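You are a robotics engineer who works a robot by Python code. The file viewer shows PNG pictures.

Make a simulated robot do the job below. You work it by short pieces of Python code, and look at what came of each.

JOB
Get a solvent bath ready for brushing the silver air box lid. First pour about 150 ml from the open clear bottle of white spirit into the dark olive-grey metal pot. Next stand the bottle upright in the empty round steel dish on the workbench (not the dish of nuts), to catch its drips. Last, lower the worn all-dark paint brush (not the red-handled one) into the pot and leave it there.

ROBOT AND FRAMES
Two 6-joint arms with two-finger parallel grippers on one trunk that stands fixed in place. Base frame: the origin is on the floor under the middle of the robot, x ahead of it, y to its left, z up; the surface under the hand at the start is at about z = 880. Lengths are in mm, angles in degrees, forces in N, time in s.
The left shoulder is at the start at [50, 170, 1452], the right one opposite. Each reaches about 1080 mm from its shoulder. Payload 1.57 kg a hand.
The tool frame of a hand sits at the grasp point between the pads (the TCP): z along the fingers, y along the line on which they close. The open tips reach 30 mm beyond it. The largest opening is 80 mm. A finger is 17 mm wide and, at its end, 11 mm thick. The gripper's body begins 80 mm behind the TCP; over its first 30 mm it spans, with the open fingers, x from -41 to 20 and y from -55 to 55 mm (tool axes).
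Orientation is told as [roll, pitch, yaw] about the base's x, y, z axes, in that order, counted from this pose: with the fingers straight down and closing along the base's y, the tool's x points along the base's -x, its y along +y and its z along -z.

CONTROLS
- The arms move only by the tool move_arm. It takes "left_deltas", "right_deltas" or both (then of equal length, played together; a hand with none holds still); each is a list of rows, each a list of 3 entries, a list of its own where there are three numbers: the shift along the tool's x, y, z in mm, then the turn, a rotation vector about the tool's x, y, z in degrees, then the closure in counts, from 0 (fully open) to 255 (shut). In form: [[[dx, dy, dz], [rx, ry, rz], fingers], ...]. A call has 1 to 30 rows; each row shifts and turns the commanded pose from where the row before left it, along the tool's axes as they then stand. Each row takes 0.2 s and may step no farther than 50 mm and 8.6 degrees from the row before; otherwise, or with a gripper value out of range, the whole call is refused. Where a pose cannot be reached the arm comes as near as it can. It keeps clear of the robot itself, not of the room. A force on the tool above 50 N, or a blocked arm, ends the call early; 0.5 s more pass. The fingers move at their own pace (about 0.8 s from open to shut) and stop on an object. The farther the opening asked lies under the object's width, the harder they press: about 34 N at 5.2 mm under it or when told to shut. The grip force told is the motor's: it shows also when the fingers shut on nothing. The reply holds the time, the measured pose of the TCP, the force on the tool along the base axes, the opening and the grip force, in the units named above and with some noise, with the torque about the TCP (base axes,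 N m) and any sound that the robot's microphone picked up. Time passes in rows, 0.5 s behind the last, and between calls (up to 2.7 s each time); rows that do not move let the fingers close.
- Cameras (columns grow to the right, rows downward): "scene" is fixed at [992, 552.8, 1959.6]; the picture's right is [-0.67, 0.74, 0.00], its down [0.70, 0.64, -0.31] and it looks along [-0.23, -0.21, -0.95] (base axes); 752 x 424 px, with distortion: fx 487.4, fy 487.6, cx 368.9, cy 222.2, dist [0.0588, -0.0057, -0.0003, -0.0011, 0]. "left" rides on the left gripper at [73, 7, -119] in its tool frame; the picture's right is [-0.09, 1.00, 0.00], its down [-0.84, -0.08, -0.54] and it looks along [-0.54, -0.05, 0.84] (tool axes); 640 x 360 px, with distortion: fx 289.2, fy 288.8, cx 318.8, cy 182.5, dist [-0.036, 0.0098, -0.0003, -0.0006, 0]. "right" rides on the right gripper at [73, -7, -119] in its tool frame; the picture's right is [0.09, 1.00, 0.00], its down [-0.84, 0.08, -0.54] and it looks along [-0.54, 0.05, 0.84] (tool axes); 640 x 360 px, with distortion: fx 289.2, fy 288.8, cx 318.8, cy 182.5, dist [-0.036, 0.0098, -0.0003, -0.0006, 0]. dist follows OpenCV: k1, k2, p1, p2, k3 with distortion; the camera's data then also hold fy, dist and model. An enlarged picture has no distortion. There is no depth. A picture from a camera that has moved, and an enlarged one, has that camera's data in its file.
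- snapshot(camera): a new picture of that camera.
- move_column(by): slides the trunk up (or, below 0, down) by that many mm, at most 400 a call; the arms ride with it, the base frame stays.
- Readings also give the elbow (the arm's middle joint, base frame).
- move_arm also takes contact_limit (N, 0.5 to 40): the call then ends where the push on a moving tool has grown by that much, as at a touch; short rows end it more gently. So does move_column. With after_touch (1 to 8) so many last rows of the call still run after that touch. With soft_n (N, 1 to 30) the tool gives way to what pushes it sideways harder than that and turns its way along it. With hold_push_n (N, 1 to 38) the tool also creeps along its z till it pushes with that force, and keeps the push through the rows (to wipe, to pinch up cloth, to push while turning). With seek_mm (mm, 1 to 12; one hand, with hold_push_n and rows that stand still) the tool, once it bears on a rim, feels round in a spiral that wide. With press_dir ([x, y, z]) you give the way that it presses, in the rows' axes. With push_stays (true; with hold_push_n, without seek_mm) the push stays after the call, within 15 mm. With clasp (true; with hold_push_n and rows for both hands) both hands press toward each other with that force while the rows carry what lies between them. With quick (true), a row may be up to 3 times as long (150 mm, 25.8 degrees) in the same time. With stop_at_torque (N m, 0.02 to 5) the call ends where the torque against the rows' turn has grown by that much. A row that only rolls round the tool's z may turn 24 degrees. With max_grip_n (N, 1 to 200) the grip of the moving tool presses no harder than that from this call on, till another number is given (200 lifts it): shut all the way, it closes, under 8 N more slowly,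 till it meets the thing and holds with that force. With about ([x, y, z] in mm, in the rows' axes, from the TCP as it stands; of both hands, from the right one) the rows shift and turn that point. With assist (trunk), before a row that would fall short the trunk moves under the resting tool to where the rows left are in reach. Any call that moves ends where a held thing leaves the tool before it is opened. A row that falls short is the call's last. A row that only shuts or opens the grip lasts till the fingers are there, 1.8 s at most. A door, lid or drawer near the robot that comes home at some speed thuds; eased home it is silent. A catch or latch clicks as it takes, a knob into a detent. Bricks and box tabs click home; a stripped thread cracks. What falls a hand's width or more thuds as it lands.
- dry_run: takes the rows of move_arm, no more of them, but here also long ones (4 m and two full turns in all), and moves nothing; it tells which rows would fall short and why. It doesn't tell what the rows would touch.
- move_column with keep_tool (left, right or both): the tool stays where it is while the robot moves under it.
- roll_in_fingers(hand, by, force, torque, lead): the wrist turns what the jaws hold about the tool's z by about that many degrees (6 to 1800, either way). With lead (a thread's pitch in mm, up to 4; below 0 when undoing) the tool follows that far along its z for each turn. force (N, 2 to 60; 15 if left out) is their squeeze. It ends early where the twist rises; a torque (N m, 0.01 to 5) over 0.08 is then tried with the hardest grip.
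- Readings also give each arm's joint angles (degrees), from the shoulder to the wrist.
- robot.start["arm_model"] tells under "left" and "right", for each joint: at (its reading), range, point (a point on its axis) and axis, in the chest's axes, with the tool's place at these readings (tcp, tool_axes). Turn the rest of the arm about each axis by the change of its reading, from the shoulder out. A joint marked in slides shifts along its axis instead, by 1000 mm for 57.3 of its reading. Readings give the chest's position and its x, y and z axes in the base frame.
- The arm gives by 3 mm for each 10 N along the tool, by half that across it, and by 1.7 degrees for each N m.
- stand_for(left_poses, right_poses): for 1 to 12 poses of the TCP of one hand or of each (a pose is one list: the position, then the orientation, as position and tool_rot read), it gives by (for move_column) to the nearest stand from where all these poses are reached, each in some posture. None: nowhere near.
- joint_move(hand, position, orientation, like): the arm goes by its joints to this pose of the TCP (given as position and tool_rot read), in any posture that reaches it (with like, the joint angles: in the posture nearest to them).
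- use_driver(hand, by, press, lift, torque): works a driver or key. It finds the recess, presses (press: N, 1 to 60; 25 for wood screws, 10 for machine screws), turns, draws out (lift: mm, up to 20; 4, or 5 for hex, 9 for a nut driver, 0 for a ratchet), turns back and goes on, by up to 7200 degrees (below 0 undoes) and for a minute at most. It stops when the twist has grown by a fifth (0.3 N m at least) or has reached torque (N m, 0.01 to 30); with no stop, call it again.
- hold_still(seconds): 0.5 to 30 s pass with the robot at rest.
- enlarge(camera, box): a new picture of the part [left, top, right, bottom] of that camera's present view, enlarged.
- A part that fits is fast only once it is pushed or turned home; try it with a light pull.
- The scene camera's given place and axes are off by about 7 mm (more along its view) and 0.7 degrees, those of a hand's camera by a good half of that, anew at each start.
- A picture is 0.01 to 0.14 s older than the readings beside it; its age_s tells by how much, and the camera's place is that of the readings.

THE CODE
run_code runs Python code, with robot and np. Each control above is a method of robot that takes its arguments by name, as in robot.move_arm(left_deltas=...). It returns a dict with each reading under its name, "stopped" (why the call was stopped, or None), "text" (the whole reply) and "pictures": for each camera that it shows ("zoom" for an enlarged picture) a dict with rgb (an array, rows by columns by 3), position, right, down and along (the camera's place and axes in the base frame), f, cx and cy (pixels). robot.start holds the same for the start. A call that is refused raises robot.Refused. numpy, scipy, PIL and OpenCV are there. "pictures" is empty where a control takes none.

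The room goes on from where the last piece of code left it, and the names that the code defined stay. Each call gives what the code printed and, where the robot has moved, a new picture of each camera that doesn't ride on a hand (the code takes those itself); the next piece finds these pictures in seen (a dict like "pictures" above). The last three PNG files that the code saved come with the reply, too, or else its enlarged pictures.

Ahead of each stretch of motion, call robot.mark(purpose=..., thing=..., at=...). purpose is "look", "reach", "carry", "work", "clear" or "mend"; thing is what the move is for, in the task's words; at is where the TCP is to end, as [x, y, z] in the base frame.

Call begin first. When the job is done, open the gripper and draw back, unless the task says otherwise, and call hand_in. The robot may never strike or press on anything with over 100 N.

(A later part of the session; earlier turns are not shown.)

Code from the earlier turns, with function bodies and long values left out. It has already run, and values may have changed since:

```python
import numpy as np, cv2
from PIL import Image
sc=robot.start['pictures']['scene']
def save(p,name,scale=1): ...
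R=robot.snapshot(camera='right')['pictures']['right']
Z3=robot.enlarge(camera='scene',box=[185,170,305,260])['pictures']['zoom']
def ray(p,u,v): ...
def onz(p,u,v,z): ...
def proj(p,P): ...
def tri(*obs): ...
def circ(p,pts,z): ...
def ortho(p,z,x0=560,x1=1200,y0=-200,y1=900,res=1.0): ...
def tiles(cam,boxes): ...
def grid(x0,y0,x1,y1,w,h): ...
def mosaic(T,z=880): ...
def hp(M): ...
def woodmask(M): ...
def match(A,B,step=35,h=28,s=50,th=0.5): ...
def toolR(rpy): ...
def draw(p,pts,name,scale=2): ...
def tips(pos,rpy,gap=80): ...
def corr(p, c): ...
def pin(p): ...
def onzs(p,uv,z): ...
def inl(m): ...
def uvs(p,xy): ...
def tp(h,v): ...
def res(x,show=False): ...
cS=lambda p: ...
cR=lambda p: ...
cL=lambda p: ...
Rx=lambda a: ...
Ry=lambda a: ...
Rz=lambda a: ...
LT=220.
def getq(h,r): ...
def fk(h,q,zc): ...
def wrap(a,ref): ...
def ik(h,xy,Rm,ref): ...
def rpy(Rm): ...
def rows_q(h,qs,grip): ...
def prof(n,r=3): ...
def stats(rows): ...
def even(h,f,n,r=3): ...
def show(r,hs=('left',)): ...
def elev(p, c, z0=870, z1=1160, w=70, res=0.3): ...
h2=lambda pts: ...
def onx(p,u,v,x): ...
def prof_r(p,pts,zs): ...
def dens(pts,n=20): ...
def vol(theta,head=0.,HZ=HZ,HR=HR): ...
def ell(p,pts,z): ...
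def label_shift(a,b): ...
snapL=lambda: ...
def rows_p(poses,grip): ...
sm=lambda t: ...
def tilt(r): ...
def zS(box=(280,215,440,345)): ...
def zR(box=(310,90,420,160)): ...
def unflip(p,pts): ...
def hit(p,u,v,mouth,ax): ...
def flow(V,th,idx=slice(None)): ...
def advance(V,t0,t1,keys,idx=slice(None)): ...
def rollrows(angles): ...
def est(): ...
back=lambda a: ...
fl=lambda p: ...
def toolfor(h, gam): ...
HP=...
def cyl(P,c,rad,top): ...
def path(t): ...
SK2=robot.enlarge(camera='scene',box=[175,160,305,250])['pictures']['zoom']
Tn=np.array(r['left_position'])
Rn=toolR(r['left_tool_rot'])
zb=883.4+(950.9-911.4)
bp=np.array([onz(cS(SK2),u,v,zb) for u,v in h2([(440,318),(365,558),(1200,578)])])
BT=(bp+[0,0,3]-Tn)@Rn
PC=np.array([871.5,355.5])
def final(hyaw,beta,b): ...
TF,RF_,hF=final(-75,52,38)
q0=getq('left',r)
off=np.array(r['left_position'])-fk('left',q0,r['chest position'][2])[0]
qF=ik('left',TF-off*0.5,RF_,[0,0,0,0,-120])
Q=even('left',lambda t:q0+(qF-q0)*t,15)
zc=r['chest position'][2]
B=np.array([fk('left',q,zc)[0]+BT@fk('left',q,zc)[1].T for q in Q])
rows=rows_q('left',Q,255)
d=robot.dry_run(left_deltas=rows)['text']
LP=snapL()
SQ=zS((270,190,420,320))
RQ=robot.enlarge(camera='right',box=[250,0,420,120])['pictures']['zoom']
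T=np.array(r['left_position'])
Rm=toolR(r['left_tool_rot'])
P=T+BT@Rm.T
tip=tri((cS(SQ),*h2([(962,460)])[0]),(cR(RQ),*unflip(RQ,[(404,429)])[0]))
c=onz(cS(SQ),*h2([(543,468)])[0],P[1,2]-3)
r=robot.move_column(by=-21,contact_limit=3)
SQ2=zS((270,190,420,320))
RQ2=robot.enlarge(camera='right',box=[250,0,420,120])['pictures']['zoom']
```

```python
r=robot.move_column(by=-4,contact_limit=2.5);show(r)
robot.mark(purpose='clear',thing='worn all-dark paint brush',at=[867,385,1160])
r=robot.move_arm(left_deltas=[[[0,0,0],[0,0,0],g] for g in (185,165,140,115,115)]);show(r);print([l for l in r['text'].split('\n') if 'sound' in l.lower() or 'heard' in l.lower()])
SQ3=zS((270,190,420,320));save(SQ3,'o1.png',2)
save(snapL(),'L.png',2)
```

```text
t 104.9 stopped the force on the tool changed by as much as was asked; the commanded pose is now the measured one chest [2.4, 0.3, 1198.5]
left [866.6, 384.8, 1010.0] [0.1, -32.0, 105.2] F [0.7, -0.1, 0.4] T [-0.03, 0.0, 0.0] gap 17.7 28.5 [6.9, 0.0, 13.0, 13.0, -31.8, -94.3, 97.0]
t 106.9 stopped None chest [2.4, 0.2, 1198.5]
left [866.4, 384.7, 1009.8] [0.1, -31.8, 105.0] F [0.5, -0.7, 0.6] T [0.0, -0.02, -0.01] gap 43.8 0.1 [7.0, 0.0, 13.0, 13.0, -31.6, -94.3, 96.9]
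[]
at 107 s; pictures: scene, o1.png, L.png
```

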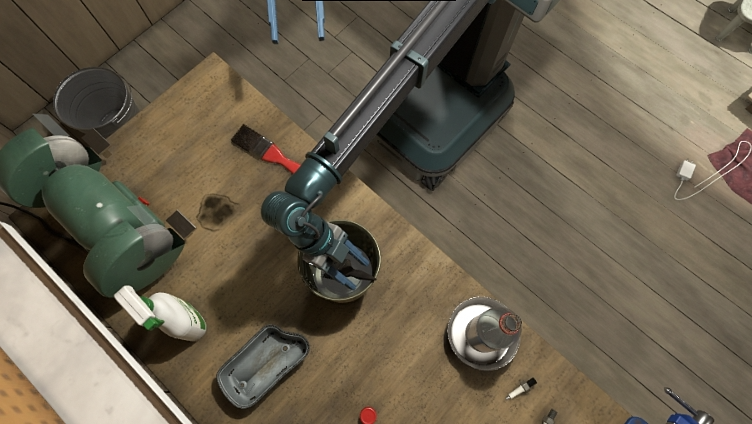

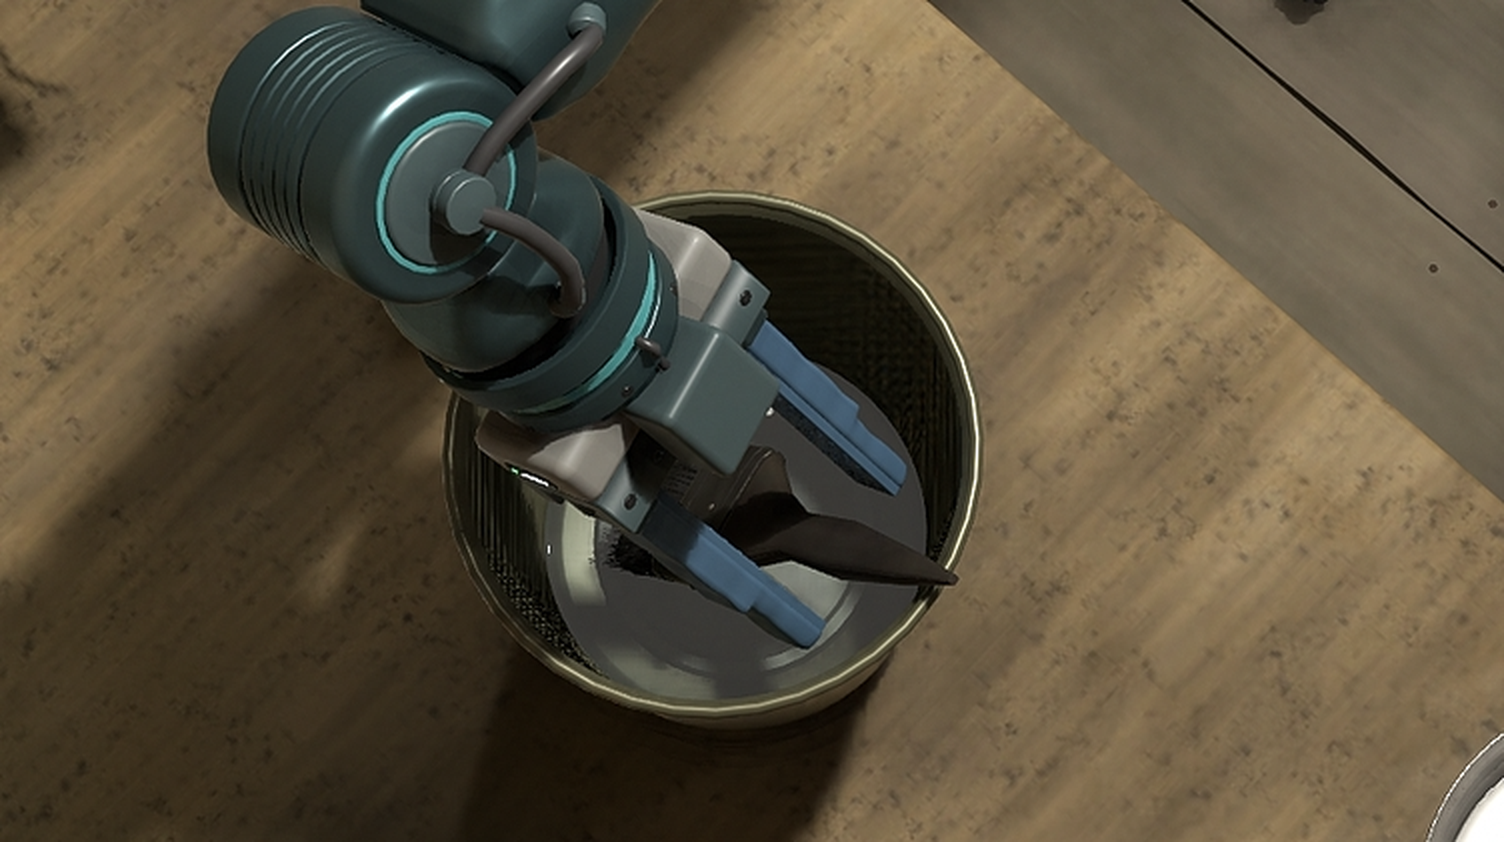

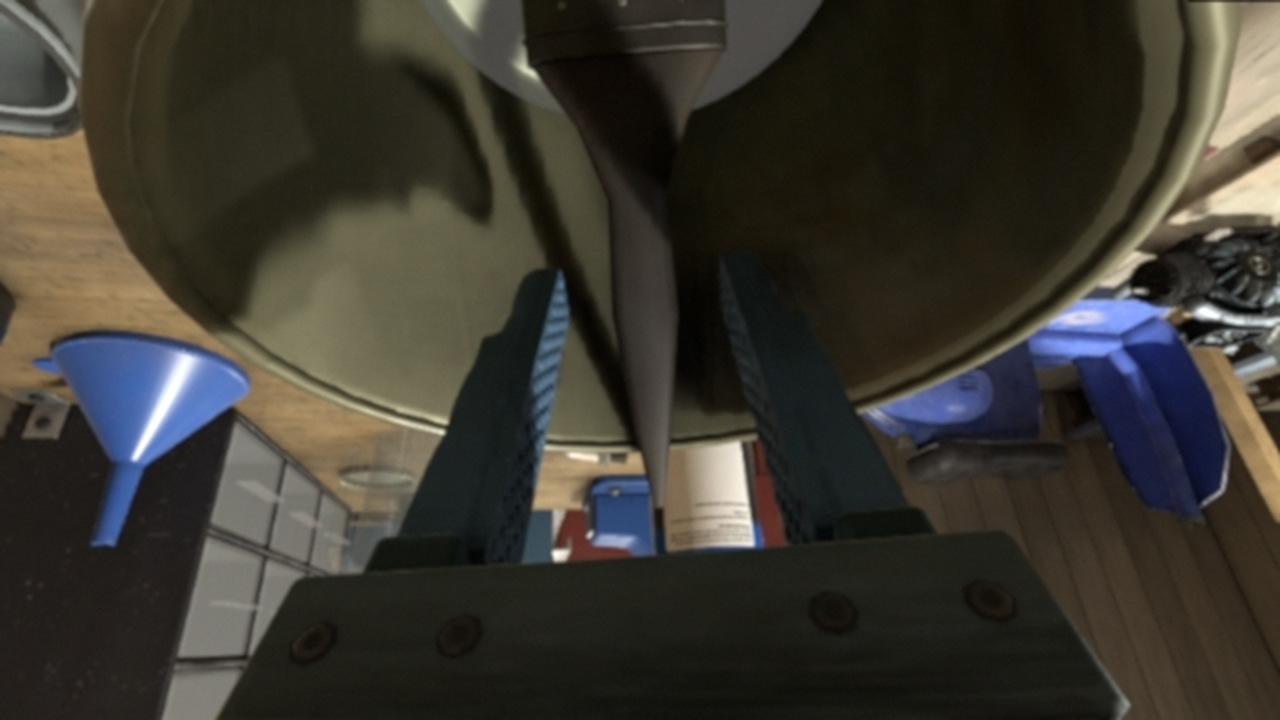

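```python
r=robot.move_column(by=140);show(r)
q0=getq('left',r);q1=q0.copy();q1[1]-=200
robot.mark(purpose='clear',thing='pot with the brush',at=[float(v) for v in fk('left',q1,r['chest position'][2])[0].round()])
rows=rows_q('left',even('left',lambda t:q0+(q1-q0)*t,9),0);print(stats(rows))
r=robot.move_arm(left_deltas=rows);show(r,('left','right'))
E1=zS((270,200,440,350));save(E1,'o1.png',2)
E2=robot.enlarge(camera='scene',box=[340,270,580,424])['pictures']['zoom'];save(E2,'o2.png',2)
E3=robot.snapshot(camera='scene')['pictures']['scene']
Image.fromarray(np.vstack([sc['rgb'],E3['rgb']])).save('o3.png')
```

```text
t 109.0 stopped None chest [2.0, 1.3, 1337.5]
left [868.0, 386.2, 1149.2] [0.2, -31.9, 105.0] F [0.5, 0.4, -0.4] T [0.04, 0.0, -0.05] gap 43.8 0.1 [7.0, 0.0, 13.0, 13.0, -31.6, -94.3, 96.9]
(9, np.float64(31.2), np.float64(0.0))
t 111.0 stopped None chest [1.8, -0.3, 1338.4]
left [669.6, 361.5, 1150.0] [0.2, -31.9, 105.0] F [-0.7, 0.3, -0.5] T [-0.03, -0.03, 0.01] gap 79.8 0.0 [7.0, 0.0, 7.3, 7.3, -31.7, -94.3, 96.8]
right [602.4, -10.2, 1290.2] [0.5, -77.8, 47.5] F [0.8, 0.2, 0.1] T [0.0, -0.03, 0.01] gap 79.9 0.0 [0.0, 0.0, 0.1, 0.3, 73.8, -49.0, -79.2]
at 111 s; pictures: scene, o1.png, o2.png, o3.png
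```

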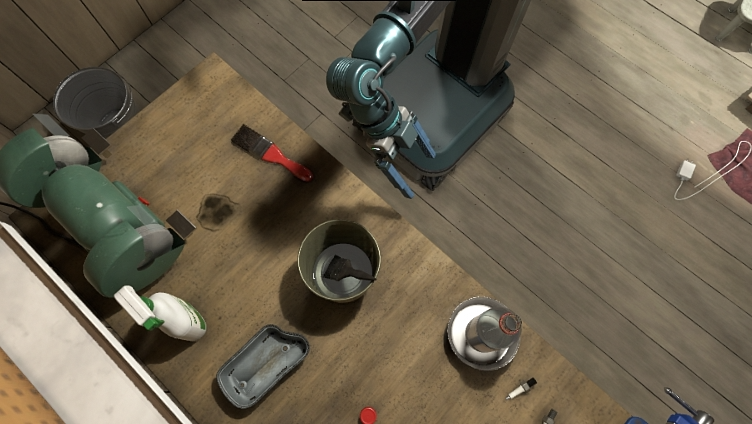

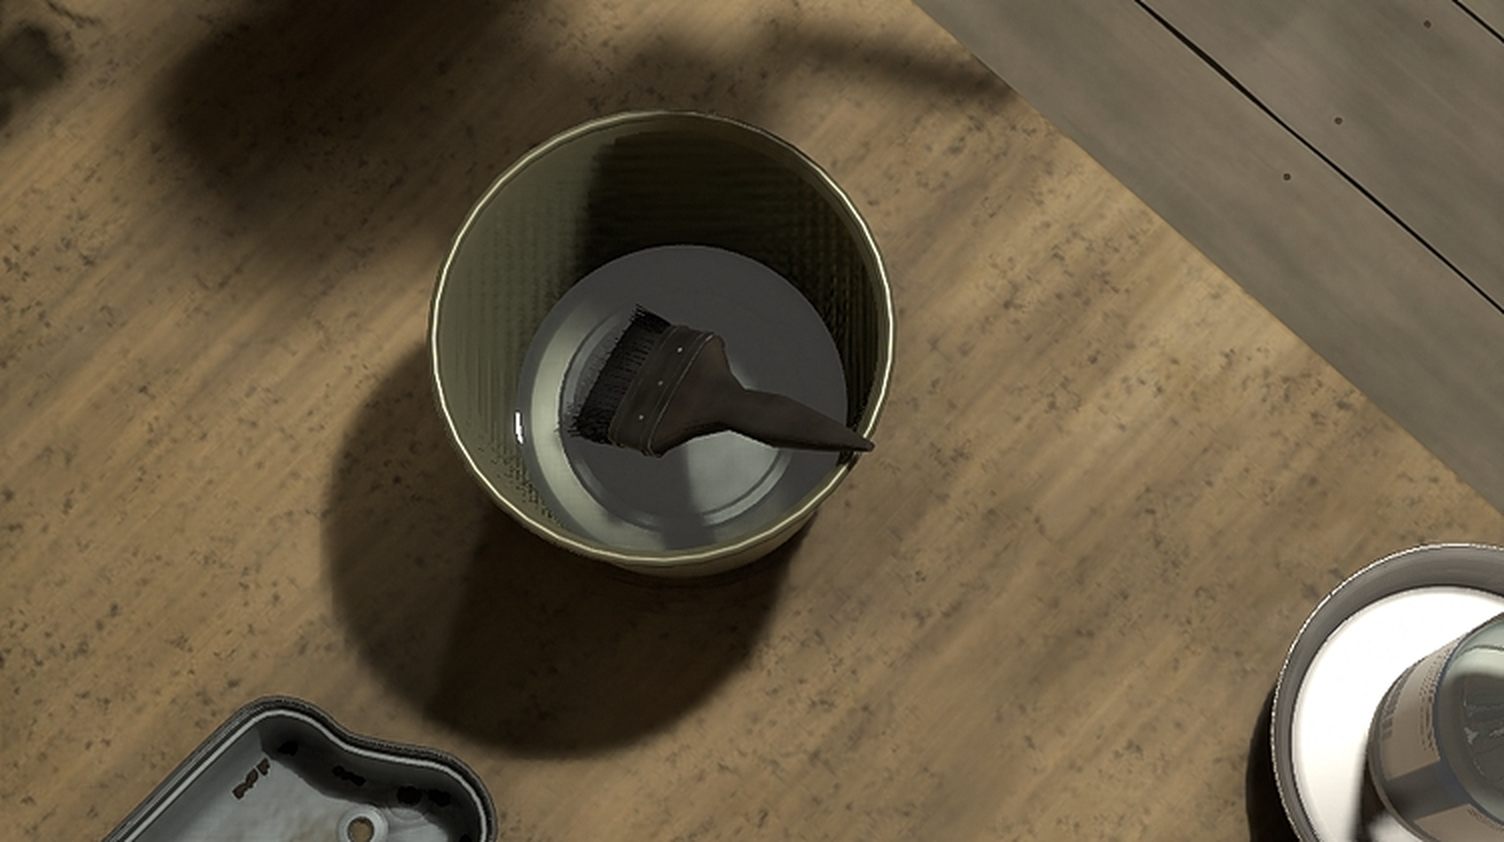

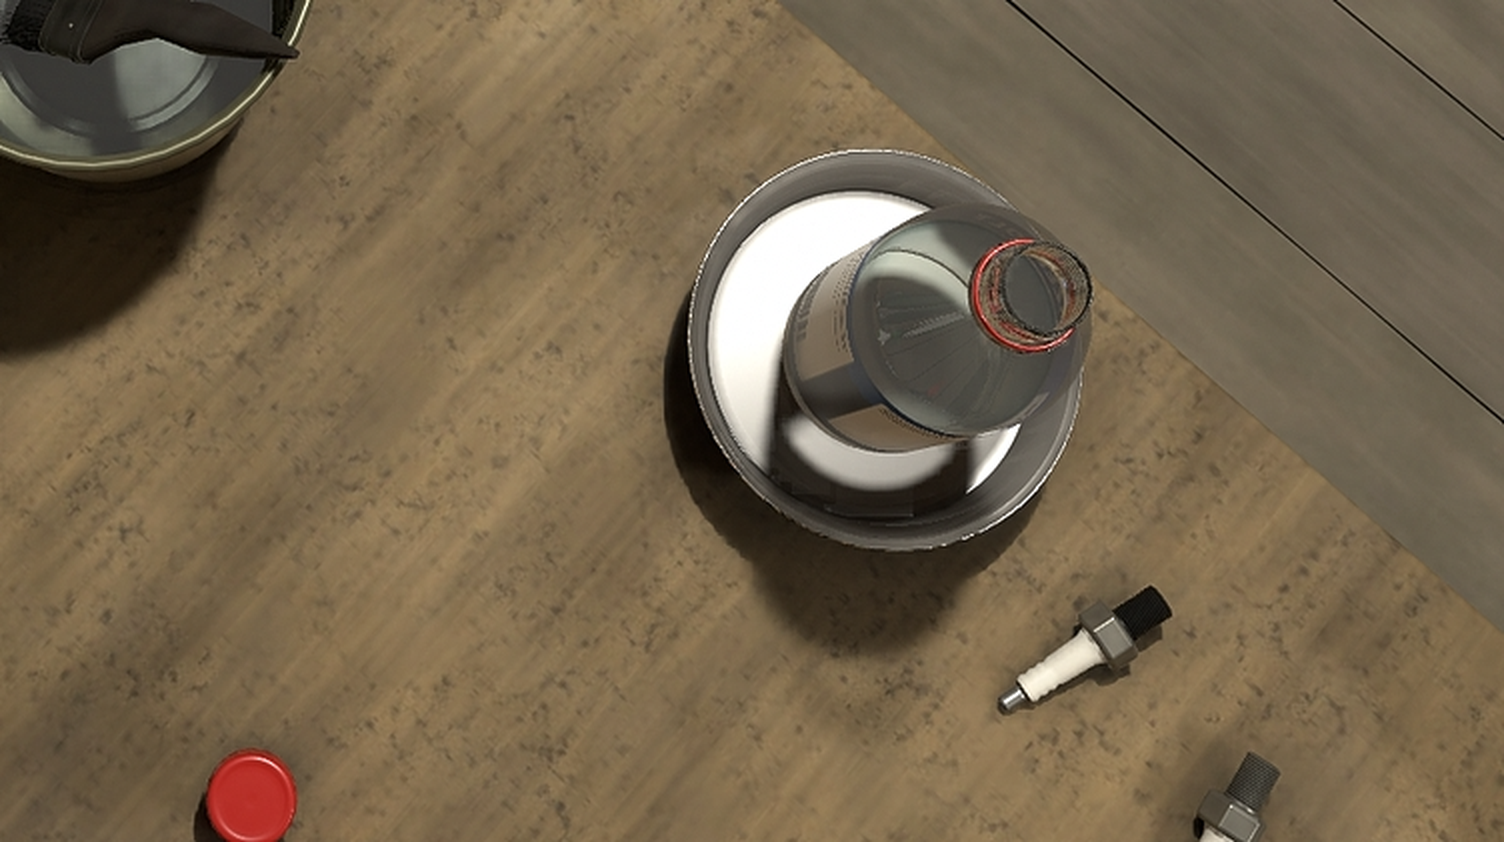

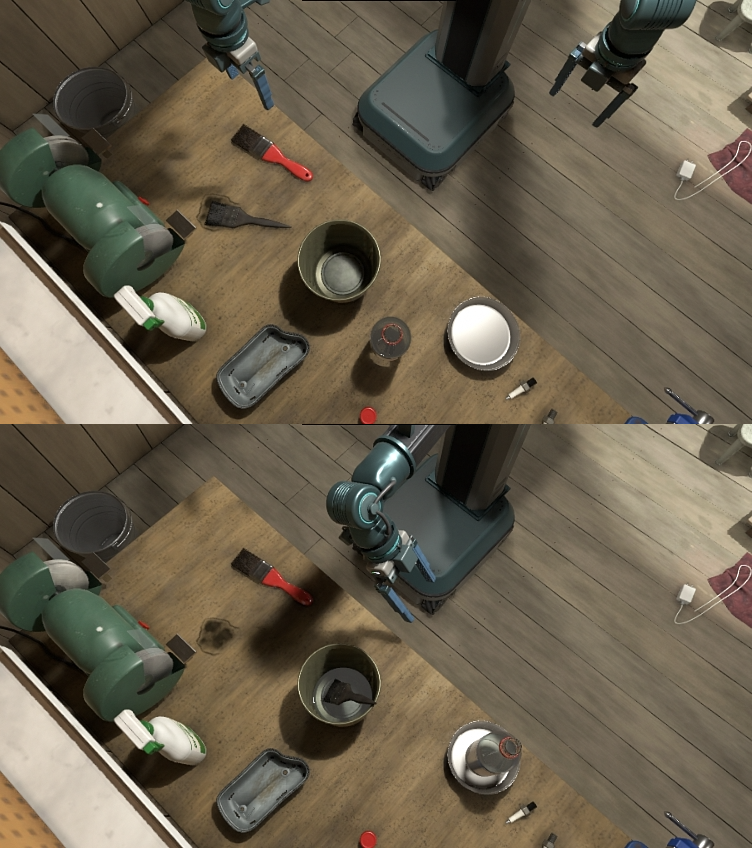

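Request:
hand_in()

```text
Handed in.
```

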